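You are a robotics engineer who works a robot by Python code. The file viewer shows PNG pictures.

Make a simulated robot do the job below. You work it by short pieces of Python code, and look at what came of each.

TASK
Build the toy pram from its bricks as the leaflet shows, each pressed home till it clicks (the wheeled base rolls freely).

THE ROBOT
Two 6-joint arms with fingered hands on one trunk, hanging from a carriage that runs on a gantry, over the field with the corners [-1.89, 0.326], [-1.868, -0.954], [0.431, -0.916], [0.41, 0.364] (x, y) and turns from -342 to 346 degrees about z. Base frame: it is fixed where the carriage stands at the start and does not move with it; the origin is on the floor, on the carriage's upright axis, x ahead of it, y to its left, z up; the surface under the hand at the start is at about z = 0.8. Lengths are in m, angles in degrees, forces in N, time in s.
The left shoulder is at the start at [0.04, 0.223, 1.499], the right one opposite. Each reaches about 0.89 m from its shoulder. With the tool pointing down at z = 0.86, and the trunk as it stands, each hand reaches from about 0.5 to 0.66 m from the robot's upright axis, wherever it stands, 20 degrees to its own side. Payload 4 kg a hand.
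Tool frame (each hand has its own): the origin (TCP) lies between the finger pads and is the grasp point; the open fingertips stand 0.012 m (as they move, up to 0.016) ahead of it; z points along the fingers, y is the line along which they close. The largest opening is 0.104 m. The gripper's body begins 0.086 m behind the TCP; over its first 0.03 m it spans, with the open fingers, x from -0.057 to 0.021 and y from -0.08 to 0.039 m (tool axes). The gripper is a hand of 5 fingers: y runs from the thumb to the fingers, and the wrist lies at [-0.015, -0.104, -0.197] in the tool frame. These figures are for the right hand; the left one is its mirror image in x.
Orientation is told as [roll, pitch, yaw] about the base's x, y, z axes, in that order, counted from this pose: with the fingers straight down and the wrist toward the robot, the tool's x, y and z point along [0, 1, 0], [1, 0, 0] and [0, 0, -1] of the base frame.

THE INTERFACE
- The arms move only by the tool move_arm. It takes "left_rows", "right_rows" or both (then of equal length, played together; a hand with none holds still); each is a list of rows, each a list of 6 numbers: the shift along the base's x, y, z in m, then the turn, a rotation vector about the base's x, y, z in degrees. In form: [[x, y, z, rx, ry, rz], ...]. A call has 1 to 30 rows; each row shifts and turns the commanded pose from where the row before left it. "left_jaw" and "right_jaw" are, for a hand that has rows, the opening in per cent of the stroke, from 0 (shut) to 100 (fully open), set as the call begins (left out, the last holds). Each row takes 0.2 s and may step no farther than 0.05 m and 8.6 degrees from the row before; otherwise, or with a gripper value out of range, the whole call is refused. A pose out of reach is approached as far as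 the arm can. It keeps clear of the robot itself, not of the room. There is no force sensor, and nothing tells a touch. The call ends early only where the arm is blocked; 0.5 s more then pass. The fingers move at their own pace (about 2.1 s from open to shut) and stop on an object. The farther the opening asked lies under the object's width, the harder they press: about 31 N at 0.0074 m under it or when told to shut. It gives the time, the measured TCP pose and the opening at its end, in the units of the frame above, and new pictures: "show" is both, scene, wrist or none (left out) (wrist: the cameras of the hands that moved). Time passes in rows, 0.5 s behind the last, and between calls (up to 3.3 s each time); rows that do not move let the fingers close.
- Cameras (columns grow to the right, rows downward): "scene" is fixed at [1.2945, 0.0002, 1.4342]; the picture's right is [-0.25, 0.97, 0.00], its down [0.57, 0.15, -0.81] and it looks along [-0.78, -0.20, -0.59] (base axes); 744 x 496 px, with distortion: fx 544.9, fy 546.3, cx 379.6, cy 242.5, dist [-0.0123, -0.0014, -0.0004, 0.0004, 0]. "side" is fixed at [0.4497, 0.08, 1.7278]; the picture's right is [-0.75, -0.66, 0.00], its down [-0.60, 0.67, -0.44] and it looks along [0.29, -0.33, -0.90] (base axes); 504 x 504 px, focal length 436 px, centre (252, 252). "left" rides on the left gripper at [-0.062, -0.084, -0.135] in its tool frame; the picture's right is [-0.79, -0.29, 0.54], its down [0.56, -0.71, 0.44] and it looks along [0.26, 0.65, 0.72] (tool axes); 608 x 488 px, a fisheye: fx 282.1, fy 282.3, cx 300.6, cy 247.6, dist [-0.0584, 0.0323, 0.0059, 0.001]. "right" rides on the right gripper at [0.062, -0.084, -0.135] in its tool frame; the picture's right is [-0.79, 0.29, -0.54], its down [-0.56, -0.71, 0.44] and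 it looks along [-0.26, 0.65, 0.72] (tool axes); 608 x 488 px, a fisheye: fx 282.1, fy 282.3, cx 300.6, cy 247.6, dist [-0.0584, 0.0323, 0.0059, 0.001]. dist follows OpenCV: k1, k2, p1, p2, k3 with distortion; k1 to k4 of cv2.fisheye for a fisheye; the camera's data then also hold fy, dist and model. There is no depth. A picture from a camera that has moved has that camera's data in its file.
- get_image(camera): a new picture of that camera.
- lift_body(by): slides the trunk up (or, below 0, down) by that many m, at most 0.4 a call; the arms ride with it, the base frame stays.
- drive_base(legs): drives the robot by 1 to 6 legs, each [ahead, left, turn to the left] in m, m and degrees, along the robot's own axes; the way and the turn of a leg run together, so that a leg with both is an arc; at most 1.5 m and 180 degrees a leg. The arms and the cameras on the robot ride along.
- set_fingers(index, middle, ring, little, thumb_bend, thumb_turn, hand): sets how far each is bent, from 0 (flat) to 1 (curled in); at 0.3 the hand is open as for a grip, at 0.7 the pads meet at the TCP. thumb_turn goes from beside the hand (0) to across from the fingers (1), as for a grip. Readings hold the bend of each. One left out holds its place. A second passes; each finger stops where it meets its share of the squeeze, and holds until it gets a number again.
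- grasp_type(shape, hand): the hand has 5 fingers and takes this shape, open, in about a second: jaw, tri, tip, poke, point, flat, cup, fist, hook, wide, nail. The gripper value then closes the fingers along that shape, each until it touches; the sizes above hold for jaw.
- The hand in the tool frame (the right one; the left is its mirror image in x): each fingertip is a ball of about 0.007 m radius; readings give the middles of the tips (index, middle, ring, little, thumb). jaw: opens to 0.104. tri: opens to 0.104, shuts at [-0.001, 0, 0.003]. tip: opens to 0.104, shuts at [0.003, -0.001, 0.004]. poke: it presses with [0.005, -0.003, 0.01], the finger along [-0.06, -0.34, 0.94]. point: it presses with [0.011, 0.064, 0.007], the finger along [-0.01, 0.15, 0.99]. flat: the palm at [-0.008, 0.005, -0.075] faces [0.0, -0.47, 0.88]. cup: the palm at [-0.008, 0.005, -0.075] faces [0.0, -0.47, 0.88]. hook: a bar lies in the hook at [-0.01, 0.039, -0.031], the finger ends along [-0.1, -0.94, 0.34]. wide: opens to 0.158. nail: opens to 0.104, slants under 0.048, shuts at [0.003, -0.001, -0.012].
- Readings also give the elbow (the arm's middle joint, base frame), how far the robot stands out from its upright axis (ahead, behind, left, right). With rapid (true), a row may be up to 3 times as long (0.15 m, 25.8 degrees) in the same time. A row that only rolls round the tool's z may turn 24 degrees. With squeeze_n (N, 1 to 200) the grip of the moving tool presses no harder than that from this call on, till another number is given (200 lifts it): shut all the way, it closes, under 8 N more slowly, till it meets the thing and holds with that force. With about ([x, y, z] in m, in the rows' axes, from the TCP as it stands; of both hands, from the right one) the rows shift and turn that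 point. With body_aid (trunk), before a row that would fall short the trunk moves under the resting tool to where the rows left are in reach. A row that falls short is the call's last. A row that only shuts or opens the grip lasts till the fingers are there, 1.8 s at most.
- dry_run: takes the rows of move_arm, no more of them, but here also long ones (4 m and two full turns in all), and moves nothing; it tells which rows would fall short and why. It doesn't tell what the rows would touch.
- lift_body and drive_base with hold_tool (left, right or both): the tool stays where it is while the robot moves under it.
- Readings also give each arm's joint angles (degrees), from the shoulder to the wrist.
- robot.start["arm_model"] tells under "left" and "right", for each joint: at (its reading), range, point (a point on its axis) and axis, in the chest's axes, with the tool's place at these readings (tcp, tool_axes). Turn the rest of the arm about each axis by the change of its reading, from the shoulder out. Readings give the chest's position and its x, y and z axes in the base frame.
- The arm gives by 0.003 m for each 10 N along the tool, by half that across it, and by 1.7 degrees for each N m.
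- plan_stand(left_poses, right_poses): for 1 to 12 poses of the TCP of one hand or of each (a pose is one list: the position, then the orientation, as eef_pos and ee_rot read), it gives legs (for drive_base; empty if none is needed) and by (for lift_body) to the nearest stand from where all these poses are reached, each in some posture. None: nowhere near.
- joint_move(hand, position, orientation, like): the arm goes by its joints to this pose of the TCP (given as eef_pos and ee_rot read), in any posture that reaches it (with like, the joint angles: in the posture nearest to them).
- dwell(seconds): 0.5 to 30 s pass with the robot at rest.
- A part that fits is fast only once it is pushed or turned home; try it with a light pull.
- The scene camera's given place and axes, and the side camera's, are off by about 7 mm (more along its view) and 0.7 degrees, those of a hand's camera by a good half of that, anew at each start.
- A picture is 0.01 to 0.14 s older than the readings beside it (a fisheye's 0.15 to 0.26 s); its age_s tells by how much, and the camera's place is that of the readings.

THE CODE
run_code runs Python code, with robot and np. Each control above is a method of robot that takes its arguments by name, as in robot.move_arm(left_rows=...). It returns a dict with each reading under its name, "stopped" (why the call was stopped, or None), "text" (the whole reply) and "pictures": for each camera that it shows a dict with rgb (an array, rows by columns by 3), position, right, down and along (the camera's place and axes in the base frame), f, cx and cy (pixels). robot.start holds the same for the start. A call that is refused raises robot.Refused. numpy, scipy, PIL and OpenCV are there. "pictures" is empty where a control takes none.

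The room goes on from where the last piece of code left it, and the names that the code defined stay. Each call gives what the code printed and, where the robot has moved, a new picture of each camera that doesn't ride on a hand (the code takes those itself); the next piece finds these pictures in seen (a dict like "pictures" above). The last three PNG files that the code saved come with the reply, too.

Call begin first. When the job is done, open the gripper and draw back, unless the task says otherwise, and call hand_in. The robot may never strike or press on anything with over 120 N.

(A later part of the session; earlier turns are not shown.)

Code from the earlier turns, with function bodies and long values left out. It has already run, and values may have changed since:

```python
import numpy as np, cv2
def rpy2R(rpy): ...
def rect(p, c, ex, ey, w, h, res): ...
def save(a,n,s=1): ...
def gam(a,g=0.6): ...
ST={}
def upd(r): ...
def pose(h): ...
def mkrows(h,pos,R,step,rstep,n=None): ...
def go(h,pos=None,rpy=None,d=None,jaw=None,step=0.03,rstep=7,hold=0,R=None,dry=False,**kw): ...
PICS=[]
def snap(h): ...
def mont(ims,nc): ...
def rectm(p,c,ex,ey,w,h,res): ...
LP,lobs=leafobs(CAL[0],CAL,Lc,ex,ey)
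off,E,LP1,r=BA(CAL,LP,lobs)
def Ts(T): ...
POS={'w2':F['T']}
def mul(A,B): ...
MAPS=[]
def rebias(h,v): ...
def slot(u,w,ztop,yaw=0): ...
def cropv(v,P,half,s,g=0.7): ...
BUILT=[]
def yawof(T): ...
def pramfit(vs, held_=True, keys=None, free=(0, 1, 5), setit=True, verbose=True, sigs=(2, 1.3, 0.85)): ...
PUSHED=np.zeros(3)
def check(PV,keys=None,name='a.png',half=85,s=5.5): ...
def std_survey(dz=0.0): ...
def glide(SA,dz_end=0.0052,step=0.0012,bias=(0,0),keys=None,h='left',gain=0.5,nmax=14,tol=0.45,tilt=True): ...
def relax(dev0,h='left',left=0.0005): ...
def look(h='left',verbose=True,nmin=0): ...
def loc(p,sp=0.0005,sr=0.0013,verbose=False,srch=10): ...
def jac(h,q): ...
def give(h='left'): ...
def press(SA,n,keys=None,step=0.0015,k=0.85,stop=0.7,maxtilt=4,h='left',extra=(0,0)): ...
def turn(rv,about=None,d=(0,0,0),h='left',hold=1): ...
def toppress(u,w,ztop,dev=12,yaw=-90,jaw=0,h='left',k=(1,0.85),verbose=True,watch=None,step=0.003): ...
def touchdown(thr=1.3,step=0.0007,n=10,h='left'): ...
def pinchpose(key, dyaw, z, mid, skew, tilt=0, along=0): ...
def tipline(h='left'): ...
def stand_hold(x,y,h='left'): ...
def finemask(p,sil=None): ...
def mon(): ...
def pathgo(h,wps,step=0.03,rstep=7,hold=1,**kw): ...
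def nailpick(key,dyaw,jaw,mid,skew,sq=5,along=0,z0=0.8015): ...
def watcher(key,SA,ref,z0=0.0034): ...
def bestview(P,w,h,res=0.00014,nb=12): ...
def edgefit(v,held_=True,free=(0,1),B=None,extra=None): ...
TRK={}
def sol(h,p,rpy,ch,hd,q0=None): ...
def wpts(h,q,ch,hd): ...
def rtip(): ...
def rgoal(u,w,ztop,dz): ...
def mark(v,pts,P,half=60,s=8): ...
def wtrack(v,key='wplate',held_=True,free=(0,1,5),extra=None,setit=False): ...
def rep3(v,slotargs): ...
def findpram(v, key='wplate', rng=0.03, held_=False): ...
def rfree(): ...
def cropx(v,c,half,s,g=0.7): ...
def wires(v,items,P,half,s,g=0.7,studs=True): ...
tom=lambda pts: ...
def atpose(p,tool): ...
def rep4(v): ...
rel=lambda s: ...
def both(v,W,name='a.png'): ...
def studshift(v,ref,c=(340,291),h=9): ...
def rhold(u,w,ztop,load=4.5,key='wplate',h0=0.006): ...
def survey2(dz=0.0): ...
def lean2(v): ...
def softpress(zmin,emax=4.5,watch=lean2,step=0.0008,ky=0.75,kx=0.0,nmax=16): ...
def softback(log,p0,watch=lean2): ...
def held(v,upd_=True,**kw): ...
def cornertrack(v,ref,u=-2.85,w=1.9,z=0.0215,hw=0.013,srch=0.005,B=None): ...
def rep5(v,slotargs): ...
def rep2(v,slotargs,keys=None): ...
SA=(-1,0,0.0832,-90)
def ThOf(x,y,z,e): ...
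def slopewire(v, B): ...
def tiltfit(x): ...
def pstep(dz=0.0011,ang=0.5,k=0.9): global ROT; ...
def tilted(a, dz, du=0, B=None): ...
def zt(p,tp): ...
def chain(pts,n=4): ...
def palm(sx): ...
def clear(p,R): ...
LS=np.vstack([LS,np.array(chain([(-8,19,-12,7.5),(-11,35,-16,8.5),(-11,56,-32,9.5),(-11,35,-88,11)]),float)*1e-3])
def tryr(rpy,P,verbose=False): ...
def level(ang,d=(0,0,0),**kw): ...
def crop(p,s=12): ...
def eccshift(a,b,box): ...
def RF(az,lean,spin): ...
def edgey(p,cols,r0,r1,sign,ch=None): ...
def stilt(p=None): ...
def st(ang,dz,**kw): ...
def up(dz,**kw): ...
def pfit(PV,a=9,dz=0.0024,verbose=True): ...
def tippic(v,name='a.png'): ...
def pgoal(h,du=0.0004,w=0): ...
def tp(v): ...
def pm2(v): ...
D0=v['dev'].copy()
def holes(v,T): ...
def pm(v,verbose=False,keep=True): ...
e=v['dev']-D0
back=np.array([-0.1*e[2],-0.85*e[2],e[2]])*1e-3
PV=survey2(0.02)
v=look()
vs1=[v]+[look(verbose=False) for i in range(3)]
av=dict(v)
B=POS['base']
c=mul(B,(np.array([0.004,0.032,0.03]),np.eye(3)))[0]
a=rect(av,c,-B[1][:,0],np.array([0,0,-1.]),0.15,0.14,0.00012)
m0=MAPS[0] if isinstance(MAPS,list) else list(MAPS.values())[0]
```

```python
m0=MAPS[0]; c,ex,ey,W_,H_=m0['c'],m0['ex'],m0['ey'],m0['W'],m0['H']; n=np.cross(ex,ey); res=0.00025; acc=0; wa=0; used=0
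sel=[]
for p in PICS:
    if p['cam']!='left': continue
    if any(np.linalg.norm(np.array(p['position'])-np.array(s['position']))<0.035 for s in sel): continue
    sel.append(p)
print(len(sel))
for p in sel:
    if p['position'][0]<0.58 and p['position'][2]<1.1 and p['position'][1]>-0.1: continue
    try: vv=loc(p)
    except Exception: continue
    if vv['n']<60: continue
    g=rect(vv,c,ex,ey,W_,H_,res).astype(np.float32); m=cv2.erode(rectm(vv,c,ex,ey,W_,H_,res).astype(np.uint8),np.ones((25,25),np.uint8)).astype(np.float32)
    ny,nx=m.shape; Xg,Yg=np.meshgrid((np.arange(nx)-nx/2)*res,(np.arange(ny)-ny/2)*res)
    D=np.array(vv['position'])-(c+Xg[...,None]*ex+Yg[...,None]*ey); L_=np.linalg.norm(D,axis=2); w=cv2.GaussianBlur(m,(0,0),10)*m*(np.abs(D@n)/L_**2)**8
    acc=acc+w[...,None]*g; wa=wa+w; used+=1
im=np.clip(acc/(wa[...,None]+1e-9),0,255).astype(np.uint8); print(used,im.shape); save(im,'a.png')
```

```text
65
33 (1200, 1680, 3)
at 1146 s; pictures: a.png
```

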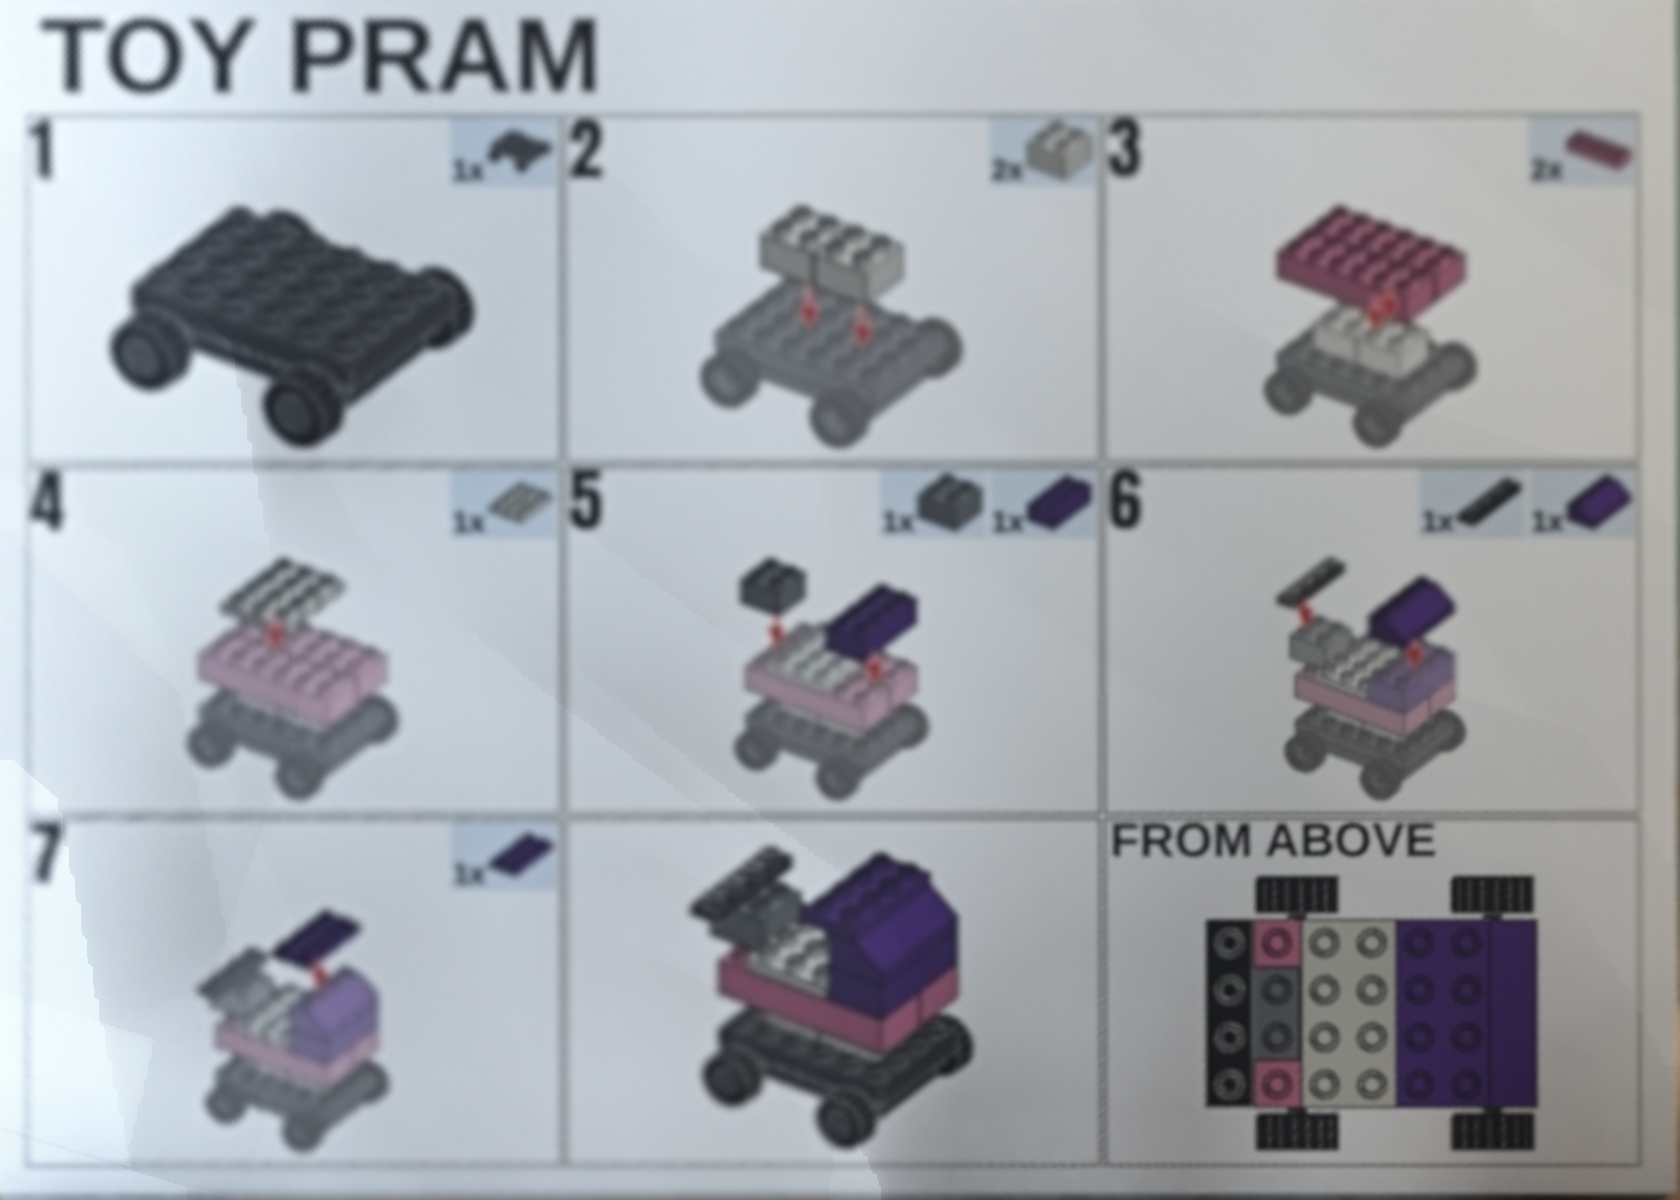

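```python
go('left',[0.60,-0.22,1.02],rpy=[0,0,-100],step=0.025,hold=1)
upd(robot.grasp_type(shape='jaw',hand='left')); go('left',d=[0,0,0],jaw=100,squeeze_n=200,hold=1)
upd(robot.grasp_type(shape='jaw',hand='right')); go('right',d=[0,0,0.02],jaw=100,hold=1)
print(ST['left_grip_width'],ST['right_grip_width'])
upd(robot.dwell(seconds=10))
PV=survey2(0.02); B=pramfit(PV,held_=False,keys=['wplate','grey','black','pink2','pplate'],verbose=False); check(PV,keys=['wplate','grey','black','pplate'],name='c.png',half=95,s=4)
go('left',[0.60,-0.21,0.97],rpy=[0,0,-90],step=0.025); go('left',[0.64,-0.18,1.06],rpy=[0,0,-90],step=0.025,hold=2)
upd(robot.dwell(seconds=2))
sc=snap('scene'); sd=snap('side'); s0=robot.start['pictures']
save(np.vstack([s0['scene']['rgb'],sc['rgb']]),'a.png'); save(np.hstack([s0['side']['rgb'],sd['rgb']]) if 'side' in s0 else sd['rgb'],'b.png')
```

```text
0.1039 0.0985
pram [ 473.43 -303.9   830.  ] [0.   0.   4.94]
   wplate off [ 0.1 -0.  -0.1] [-0.38 -0.45  0.28] sd [0.1  0.13 0.21] 4
   grey off [0.18 0.   0.42] [-0.29 -0.89  0.02] sd [0.12 0.14 0.25] 4
   black off [0.05 0.2  0.58] [-0.37 -0.71  0.21] sd [0.09 0.13 0.21] 4
   pplate off [0.23 0.28 0.42] [-0.29  0.21  0.16] sd [0.07 0.07 0.1 ] 4
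at 1173 s; pictures: scene, side, c.png, a.png, b.png
```

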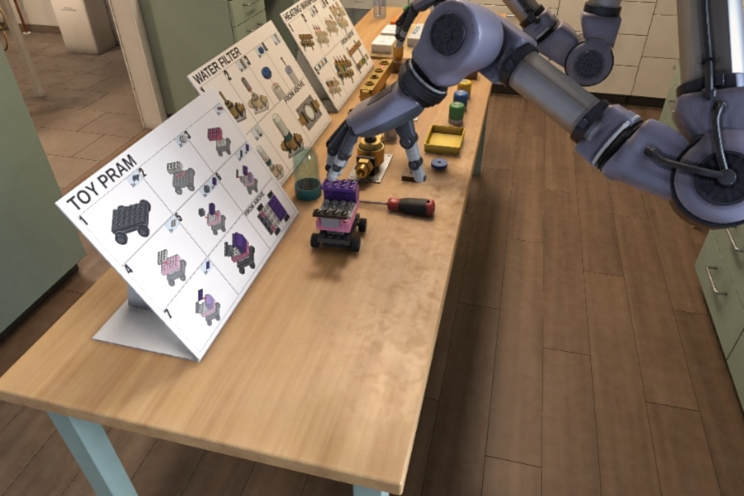

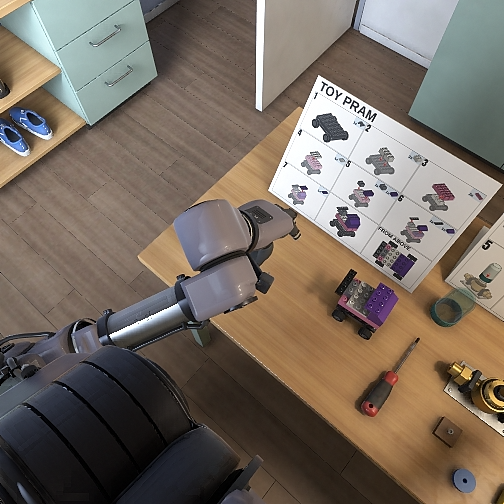

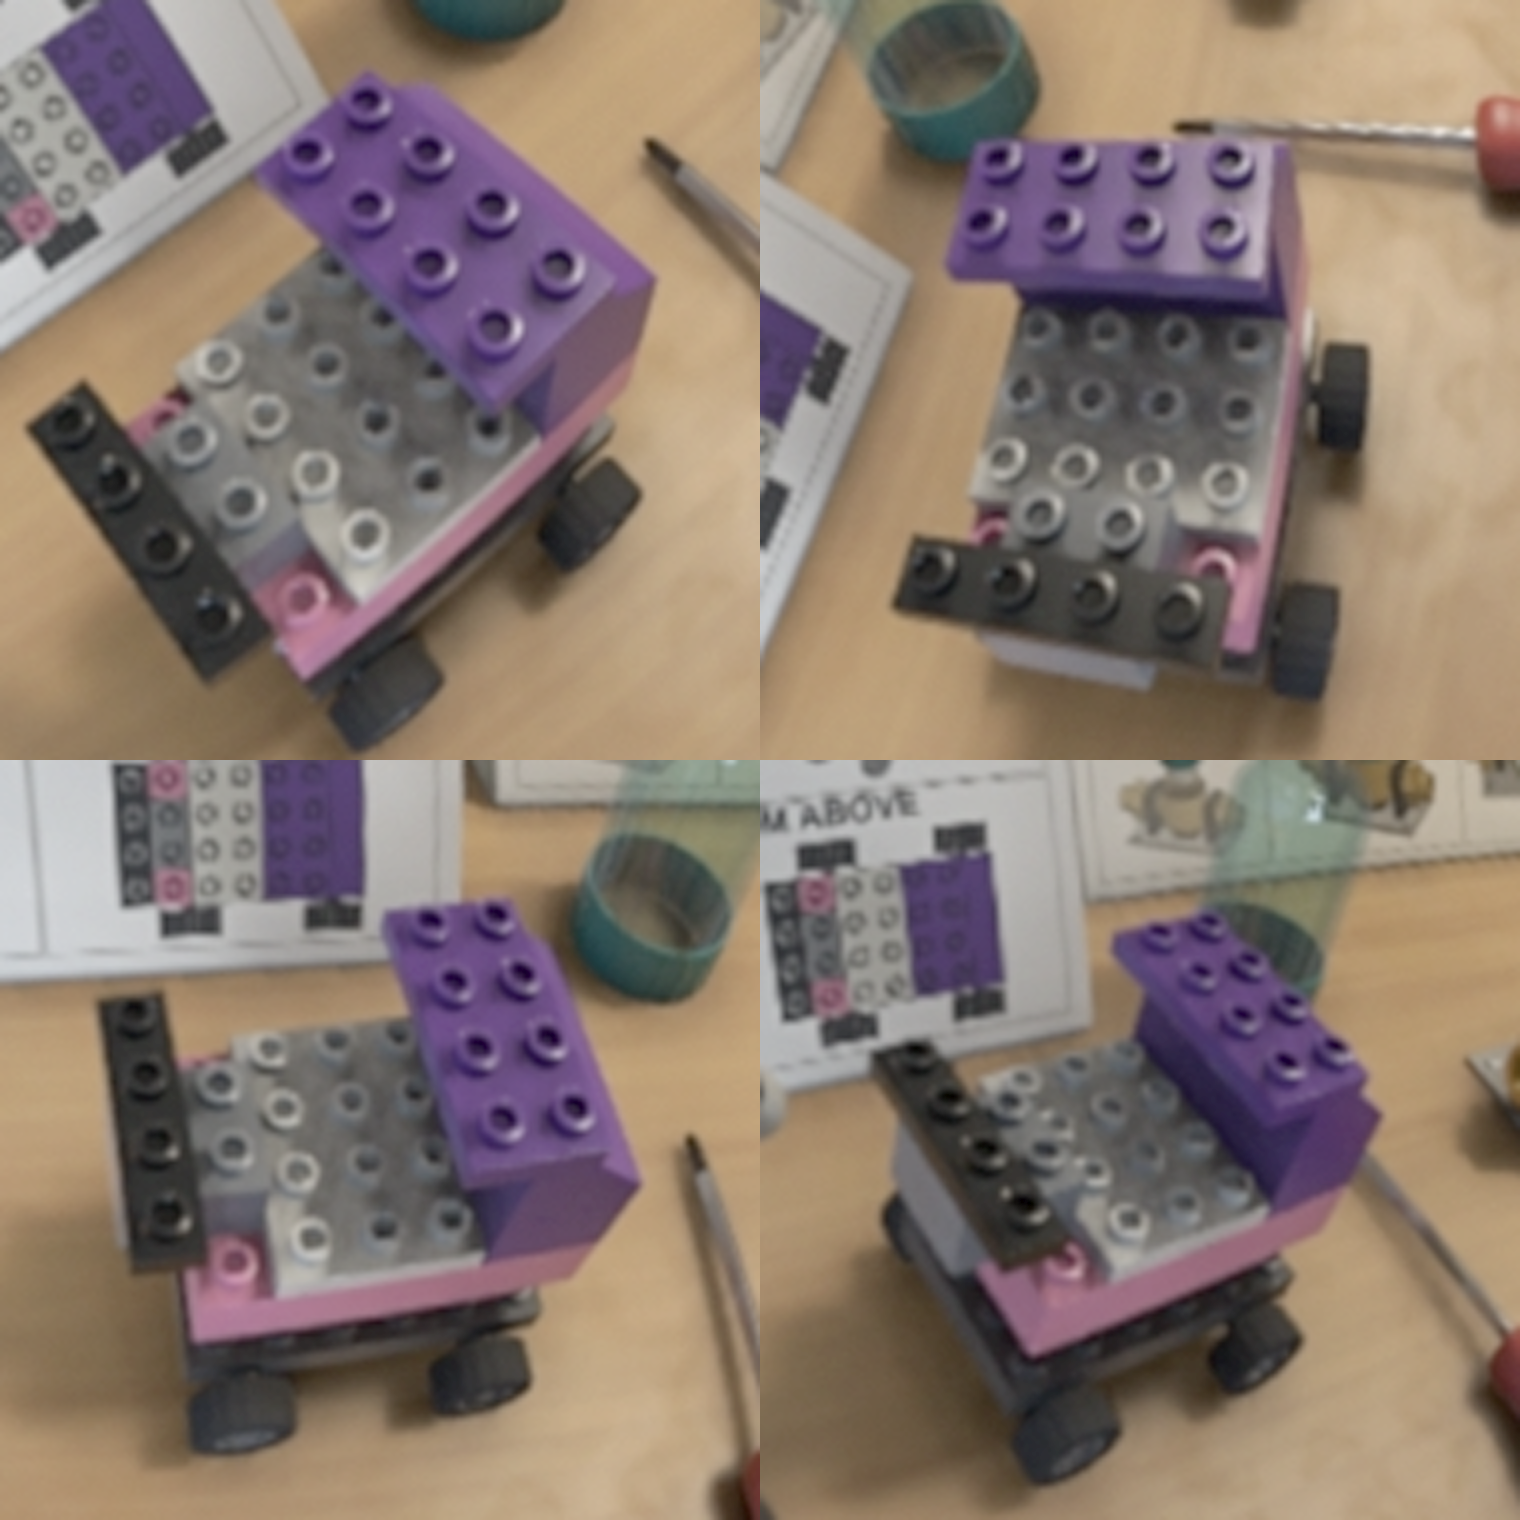

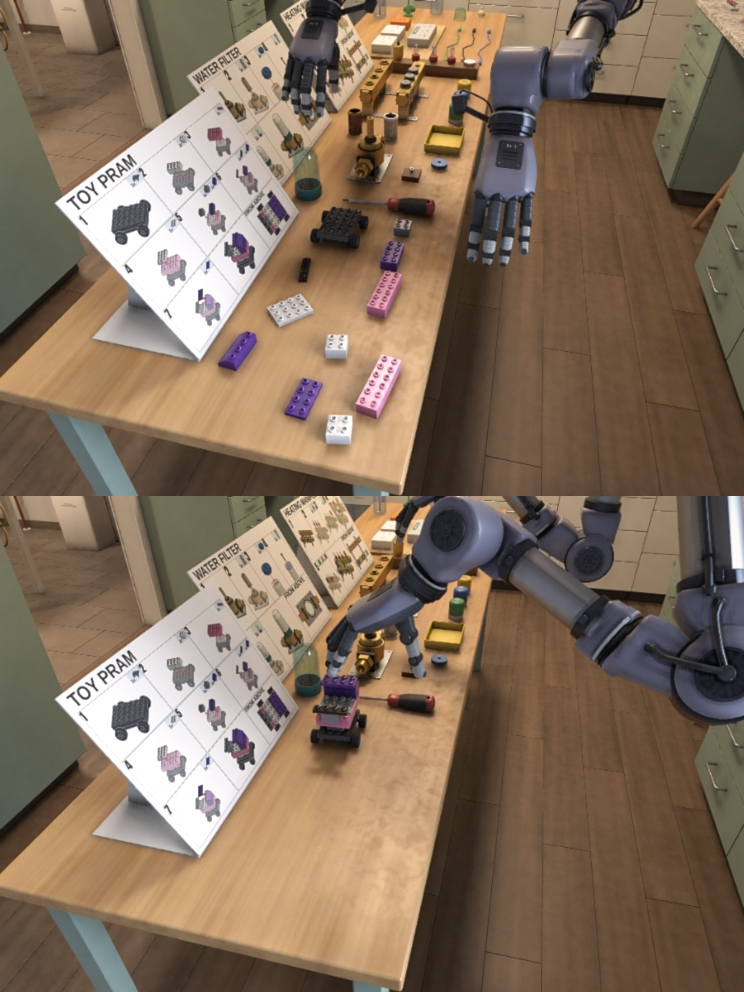

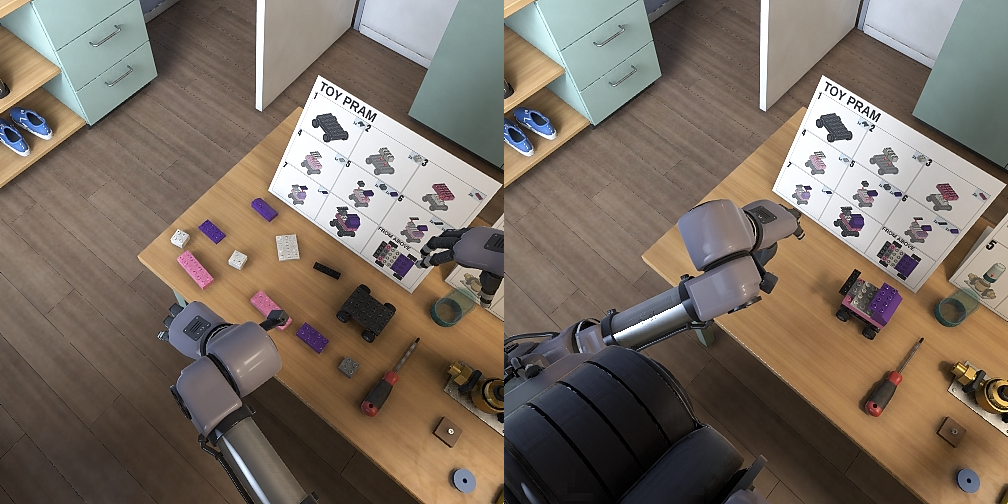

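```python
go('left',[0.63,-0.20,0.94],rpy=[0,-30,-88],jaw=12,step=0.025,rstep=6)
Tv=([0.60,-0.285,0.858],[0,-46,-86])
go('left',Tv[0],rpy=Tv[1],dry=True)
Rv=rpy2R(Tv[1]); Wv=LS[:,:3]@Rv.T+Tv[0]; print('lowest',(Wv[:,2]-LS[:,3]).min(),'camera',Rv@np.array([-0.062,-0.0838,-0.135])+Tv[0])
hb=slot(4,2,0.064)[0]; near=Wv[Wv[:,1]-LS[:,3]<-0.245]; print('handle corner',hb,'nearest x of hand beside the pram',(near[:,0]-0.012).min())
```

```text
left hand would fall short: row 1, 2, 3, 4, 5 (row 1: the arm can't take that pose from this posture; short by 0.006 m and 1.0 degrees; another posture of the arm reaches the last pose; with body_aid the robot looks for a place from which the rows are in reach)
left fingertips at the last pose, as now bent (base frame): [[0.594, -0.294, 0.865], [0.611, -0.293, 0.866], [0.628, -0.29, 0.868], [0.646, -0.28, 0.878], [0.6, -0.272, 0.845]]
lowest 0.8401155219599832 camera [ 0.52731623 -0.13438002  0.8914982 ]
handle corner [ 0.53444172 -0.2665144   0.894     ] nearest x of hand beside the pram 0.5743070700956464
at 1174 s; pictures: scene, side
```

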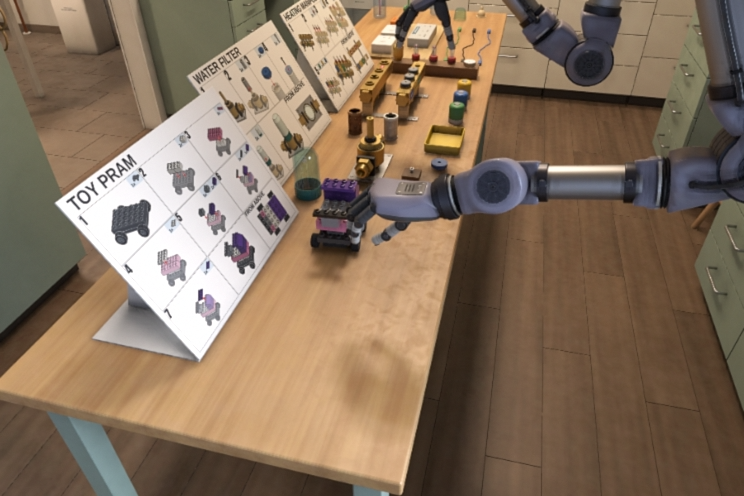

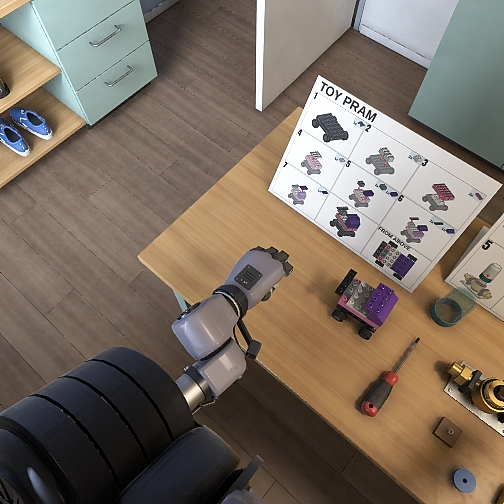

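```python
cam_t=np.array([-0.062,-0.0838,-0.135]); ax=np.array([0.26,0.65,0.72]); tgt=slot(2.5,2,0.058)[0]; opts=[]
for roll in (-30,-20,-10,0,10,20,30):
    for pitch in (-20,-25,-30,-35,-40):
        for yaw in (-100,-90,-80,-70):
            R=rpy2R([roll,pitch,yaw]); C=np.array([0.515,-0.135,0.893]); p=C-R@cam_t; Wv=LS[:,:3]@R.T+p; low=(Wv[:,2]-LS[:,3]).min()
            near=Wv[Wv[:,1]-LS[:,3]<-0.24]; cx=(near[:,0]-0.012).min() if len(near) else 1
            dv=(tgt-C)/np.linalg.norm(tgt-C); ang=np.degrees(np.arccos(dv@R@ax))
            if low>0.822 and cx>0.562 and ang<42: opts.append((round(ang),roll,pitch,yaw,p.round(3).tolist(),round(low,3),round(cx,3)))
opts.sort(); print(len(opts)); k=0
for o in opts:
    t=robot.dry_run(left_rows=mkrows('left',o[4],rpy2R(o[1:4]),0.02,5))['text'].split('\n')[0]
    if 'every row' in t: print(o); k+=1
    if k>7: break
print(ST['left_joint angles'])
```

```text
18
(32, 20, -30, -90, [0.619, -0.26, 0.843], np.float64(0.836), np.float64(0.567))
(34, 20, -25, -90, [0.619, -0.256, 0.833], np.float64(0.828), np.float64(0.566))
(36, 10, -30, -80, [0.621, -0.252, 0.829], np.float64(0.823), np.float64(0.581))
(37, 30, -35, -90, [0.636, -0.253, 0.871], np.float64(0.859), np.float64(0.569))
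(38, 30, -40, -90, [0.636, -0.254, 0.881], np.float64(0.865), np.float64(0.571))
(38, 30, -30, -90, [0.636, -0.251, 0.86], np.float64(0.852), np.float64(0.569))
(38, 30, -25, -90, [0.636, -0.247, 0.851], np.float64(0.845), np.float64(0.569))
(40, 30, -20, -90, [0.636, -0.243, 0.841], np.float64(0.837), np.float64(0.569))
[-33.0, 11.4, 0.0, 112.7, -15.4, -13.9, 26.7]
at 1174 s; pictures: scene, side
```

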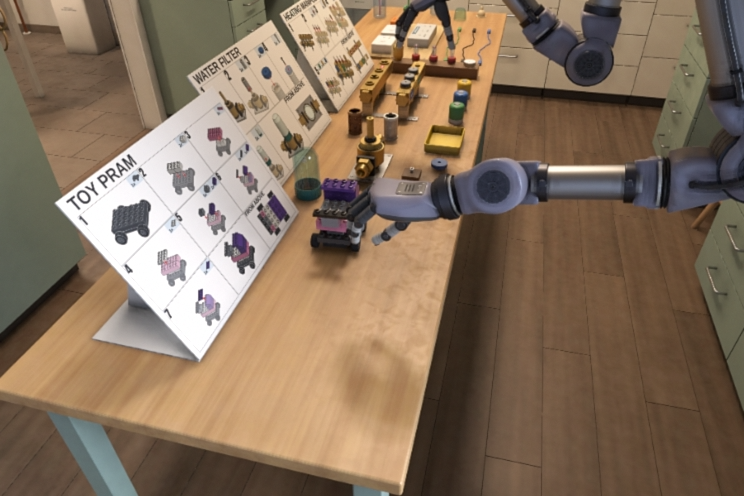

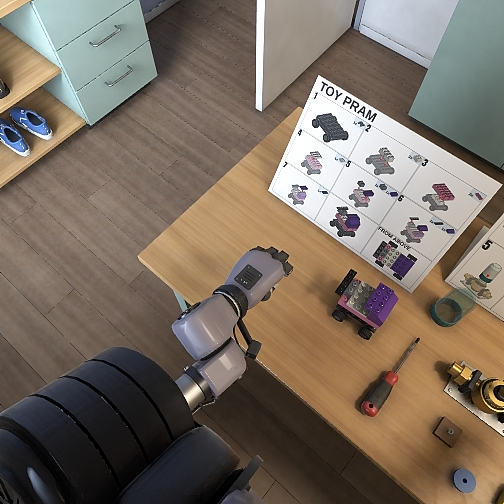

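```python
go('left',[0.638,-0.253,0.869],rpy=[30,-35,-90],step=0.01,rstep=3,hold=3); v=look(); print(np.round(v['position'],4))
vs2=[v]+[look(verbose=False) for i in range(5)]
av=dict(v); av['rgb']=np.mean([x['rgb'].astype(float) for x in vs2],0).round().astype(np.uint8)
B=POS['base']; c=mul(B,(np.array([0.012,0.032,0.055]),np.eye(3)))[0]
a=rect(av,c,-B[1][:,0],np.array([0,0,-1.]),0.13,0.08,0.00008); a=np.clip(a,0,255).astype(np.uint8); save(gam(a,0.65),'a.png'); save(gam(av['rgb'],0.8),'b.png'); SV=(av,c,a)
```

```text
#858 n=62 tool [ 636.6 -249.7  868.1] [ 29.99 -34.48 -90.12] dev [-1.4  3.3 -0.9] [ 0.52  0.01 -0.13] w 0.013
[ 0.5166 -0.1355  0.8931]
at 1177 s; pictures: scene, side, a.png, b.png
```

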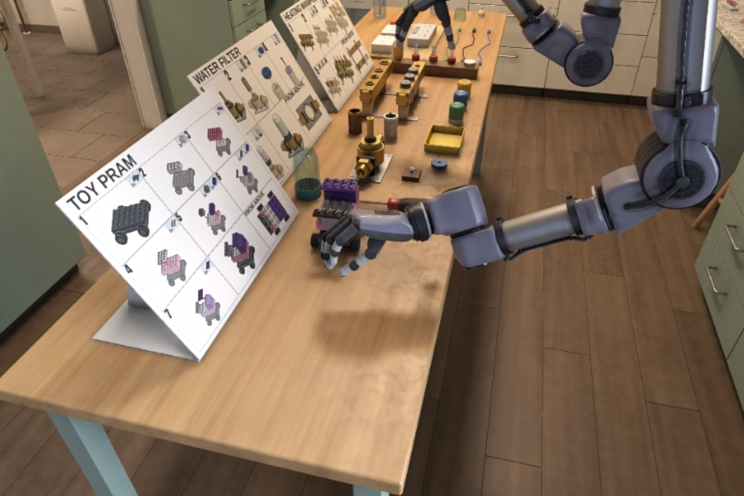

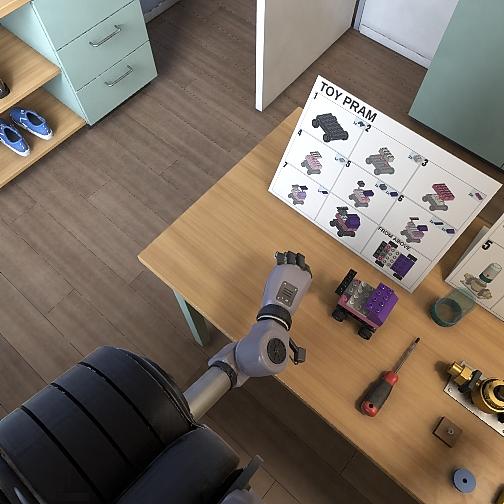

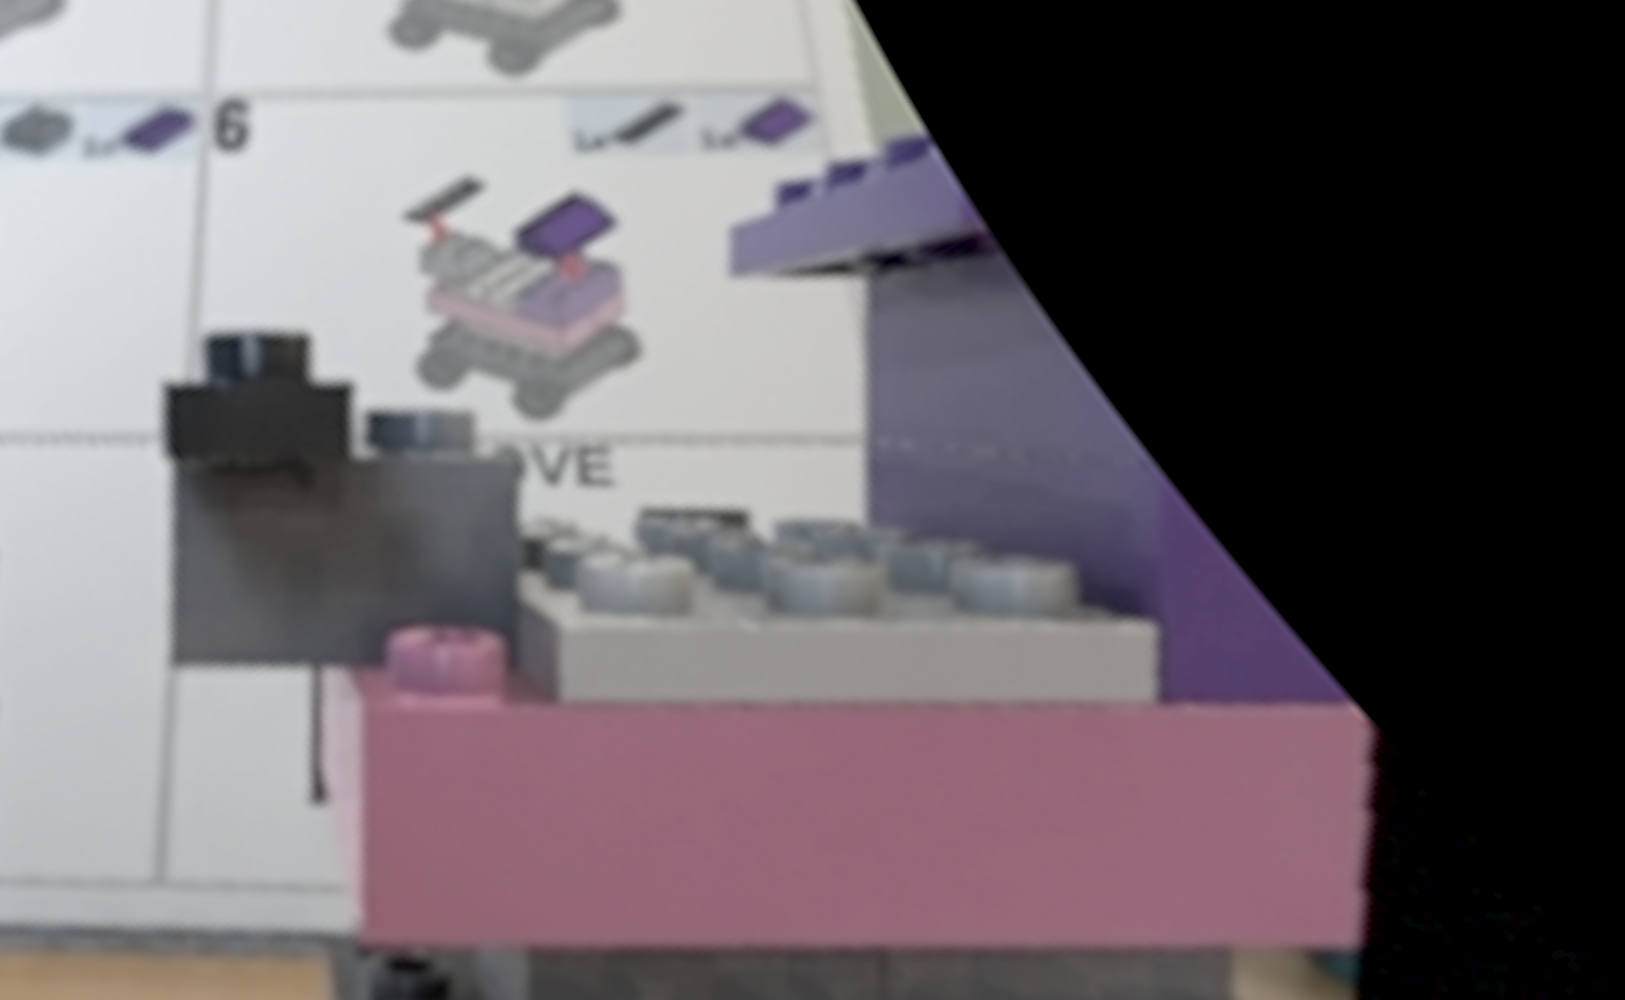

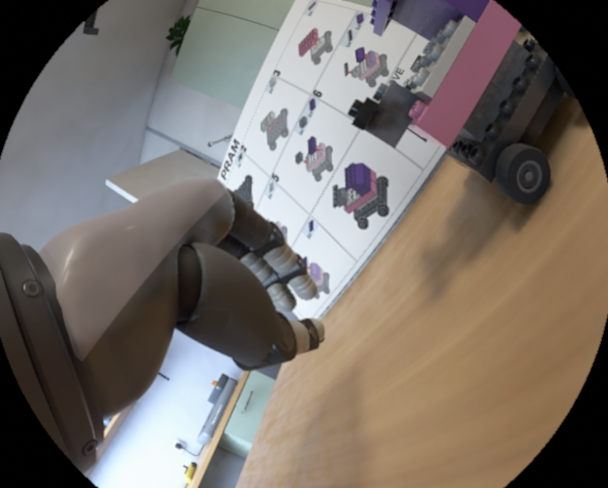

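```python
go('left',[0.66,-0.24,0.93],step=0.015)
go('left',[0.66,-0.22,1.00],rpy=[0,-10,-90],step=0.015,rstep=4)
go('left',[0.70,-0.19,1.06],rpy=[0,0,-90],jaw=100,step=0.02,hold=6)
upd(robot.dwell(seconds=3)); print(ST['left_grip_width'],ST['right_grip_width'],pose('left')[0].round(3),pose('right')[0].round(3))
sc=snap('scene'); sd=snap('side'); c=slot(0,0,0.04,0)[0]
save(np.hstack([cropv(sc,c,55,7),cropv(sd,c,55,7)]),'a.png')
```

```text
!! ["left hand out of reach, approached as far as the arm can: row 4 (row 4: the arm can't take that pose from this posture; short by 0.019 m and 2.0 degrees)"]
Traceback (most recent call last):
  File "code212", line 3, in <module>
    go('left',[0.70,-0.19,1.06],rpy=[0,0,-90],jaw=100,step=0.02,hold=6)
    ~~^^^^^^^^^^^^^^^^^^^^^^^^^^^^^^^^^^^^^^^^^^^^^^^^^^^^^^^^^^^^^^^^^
RuntimeError: move fell short
at 1182 s; pictures: scene, side
```

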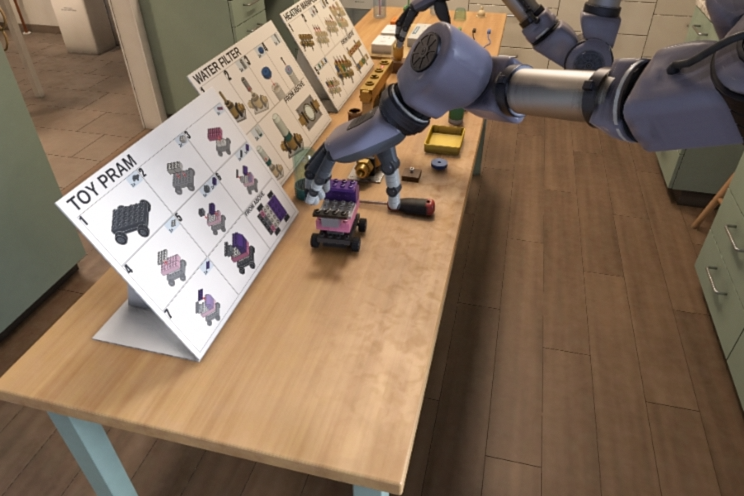

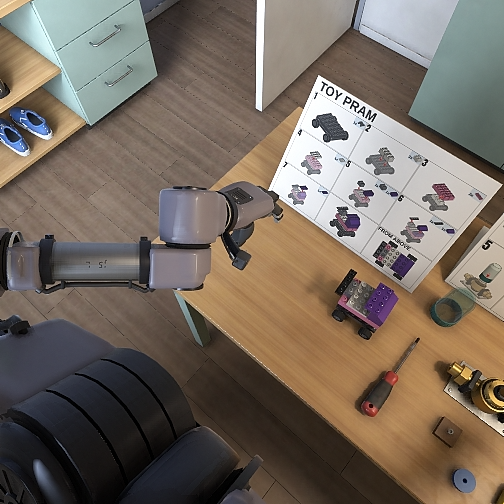

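```python
go('left',d=[0,0,0],jaw=100,hold=2)
upd(robot.dwell(seconds=3)); print(ST['left_grip_width'],ST['right_grip_width'],pose('left')[0].round(3),pose('right')[0].round(3))
sc=snap('scene'); sd=snap('side'); c=slot(0,0,0.04,0)[0]
save(np.hstack([cropv(sc,c,55,7),cropv(sd,c,55,7)]),'a.png')
```

```text
0.1031 0.0985 [ 0.691 -0.194  1.047] [ 0.052 -0.222  1.063]
at 1186 s; pictures: scene, side, a.png
```

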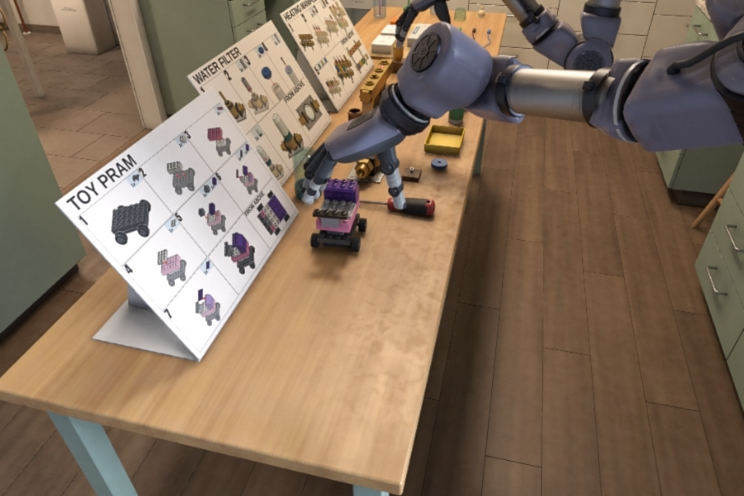

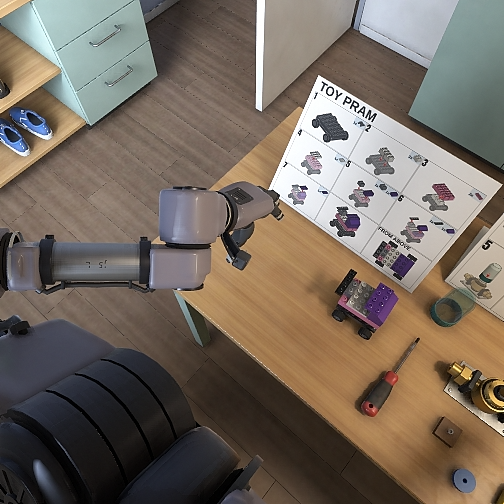

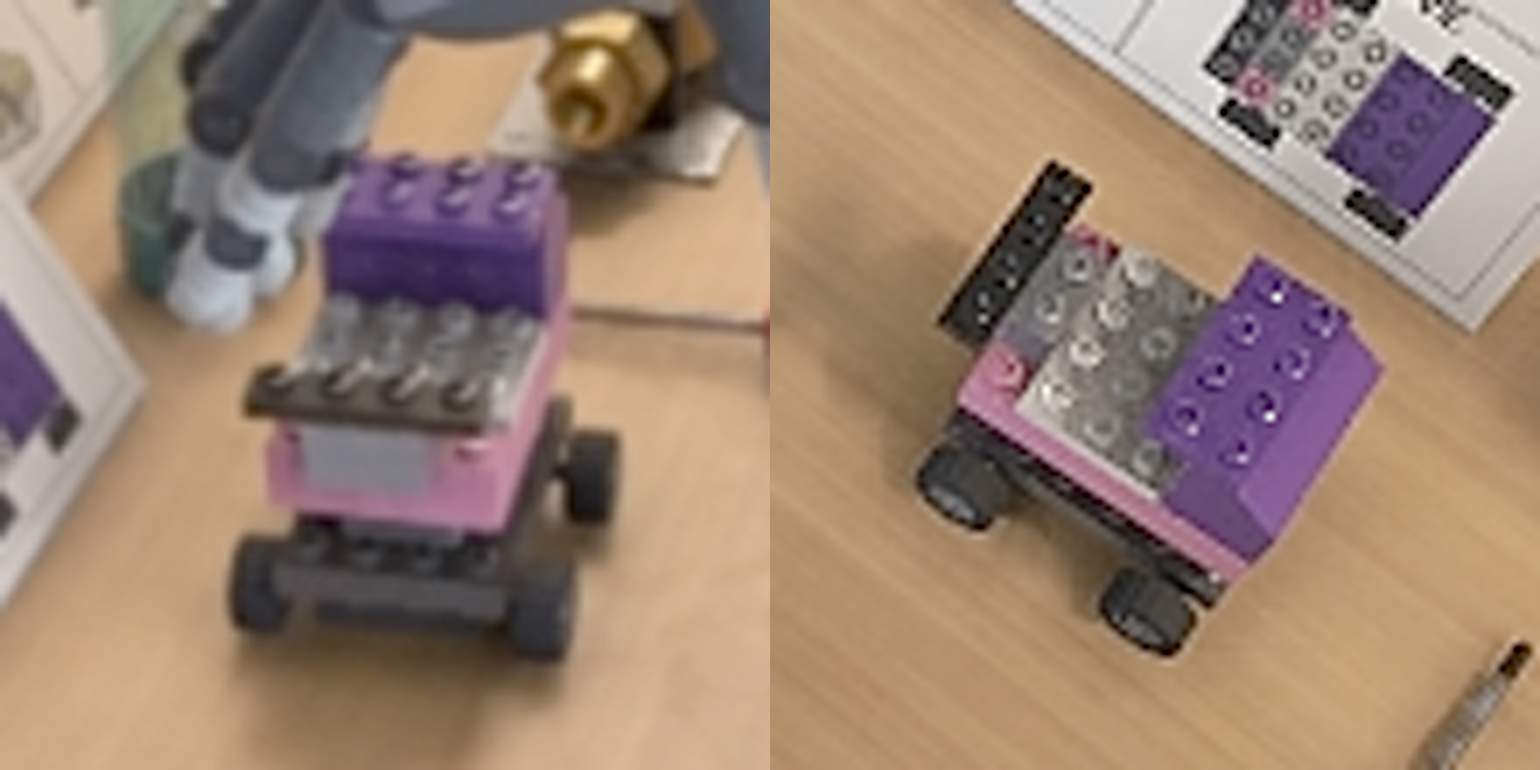

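Request:
hand_in()

```text
Handed in.
```

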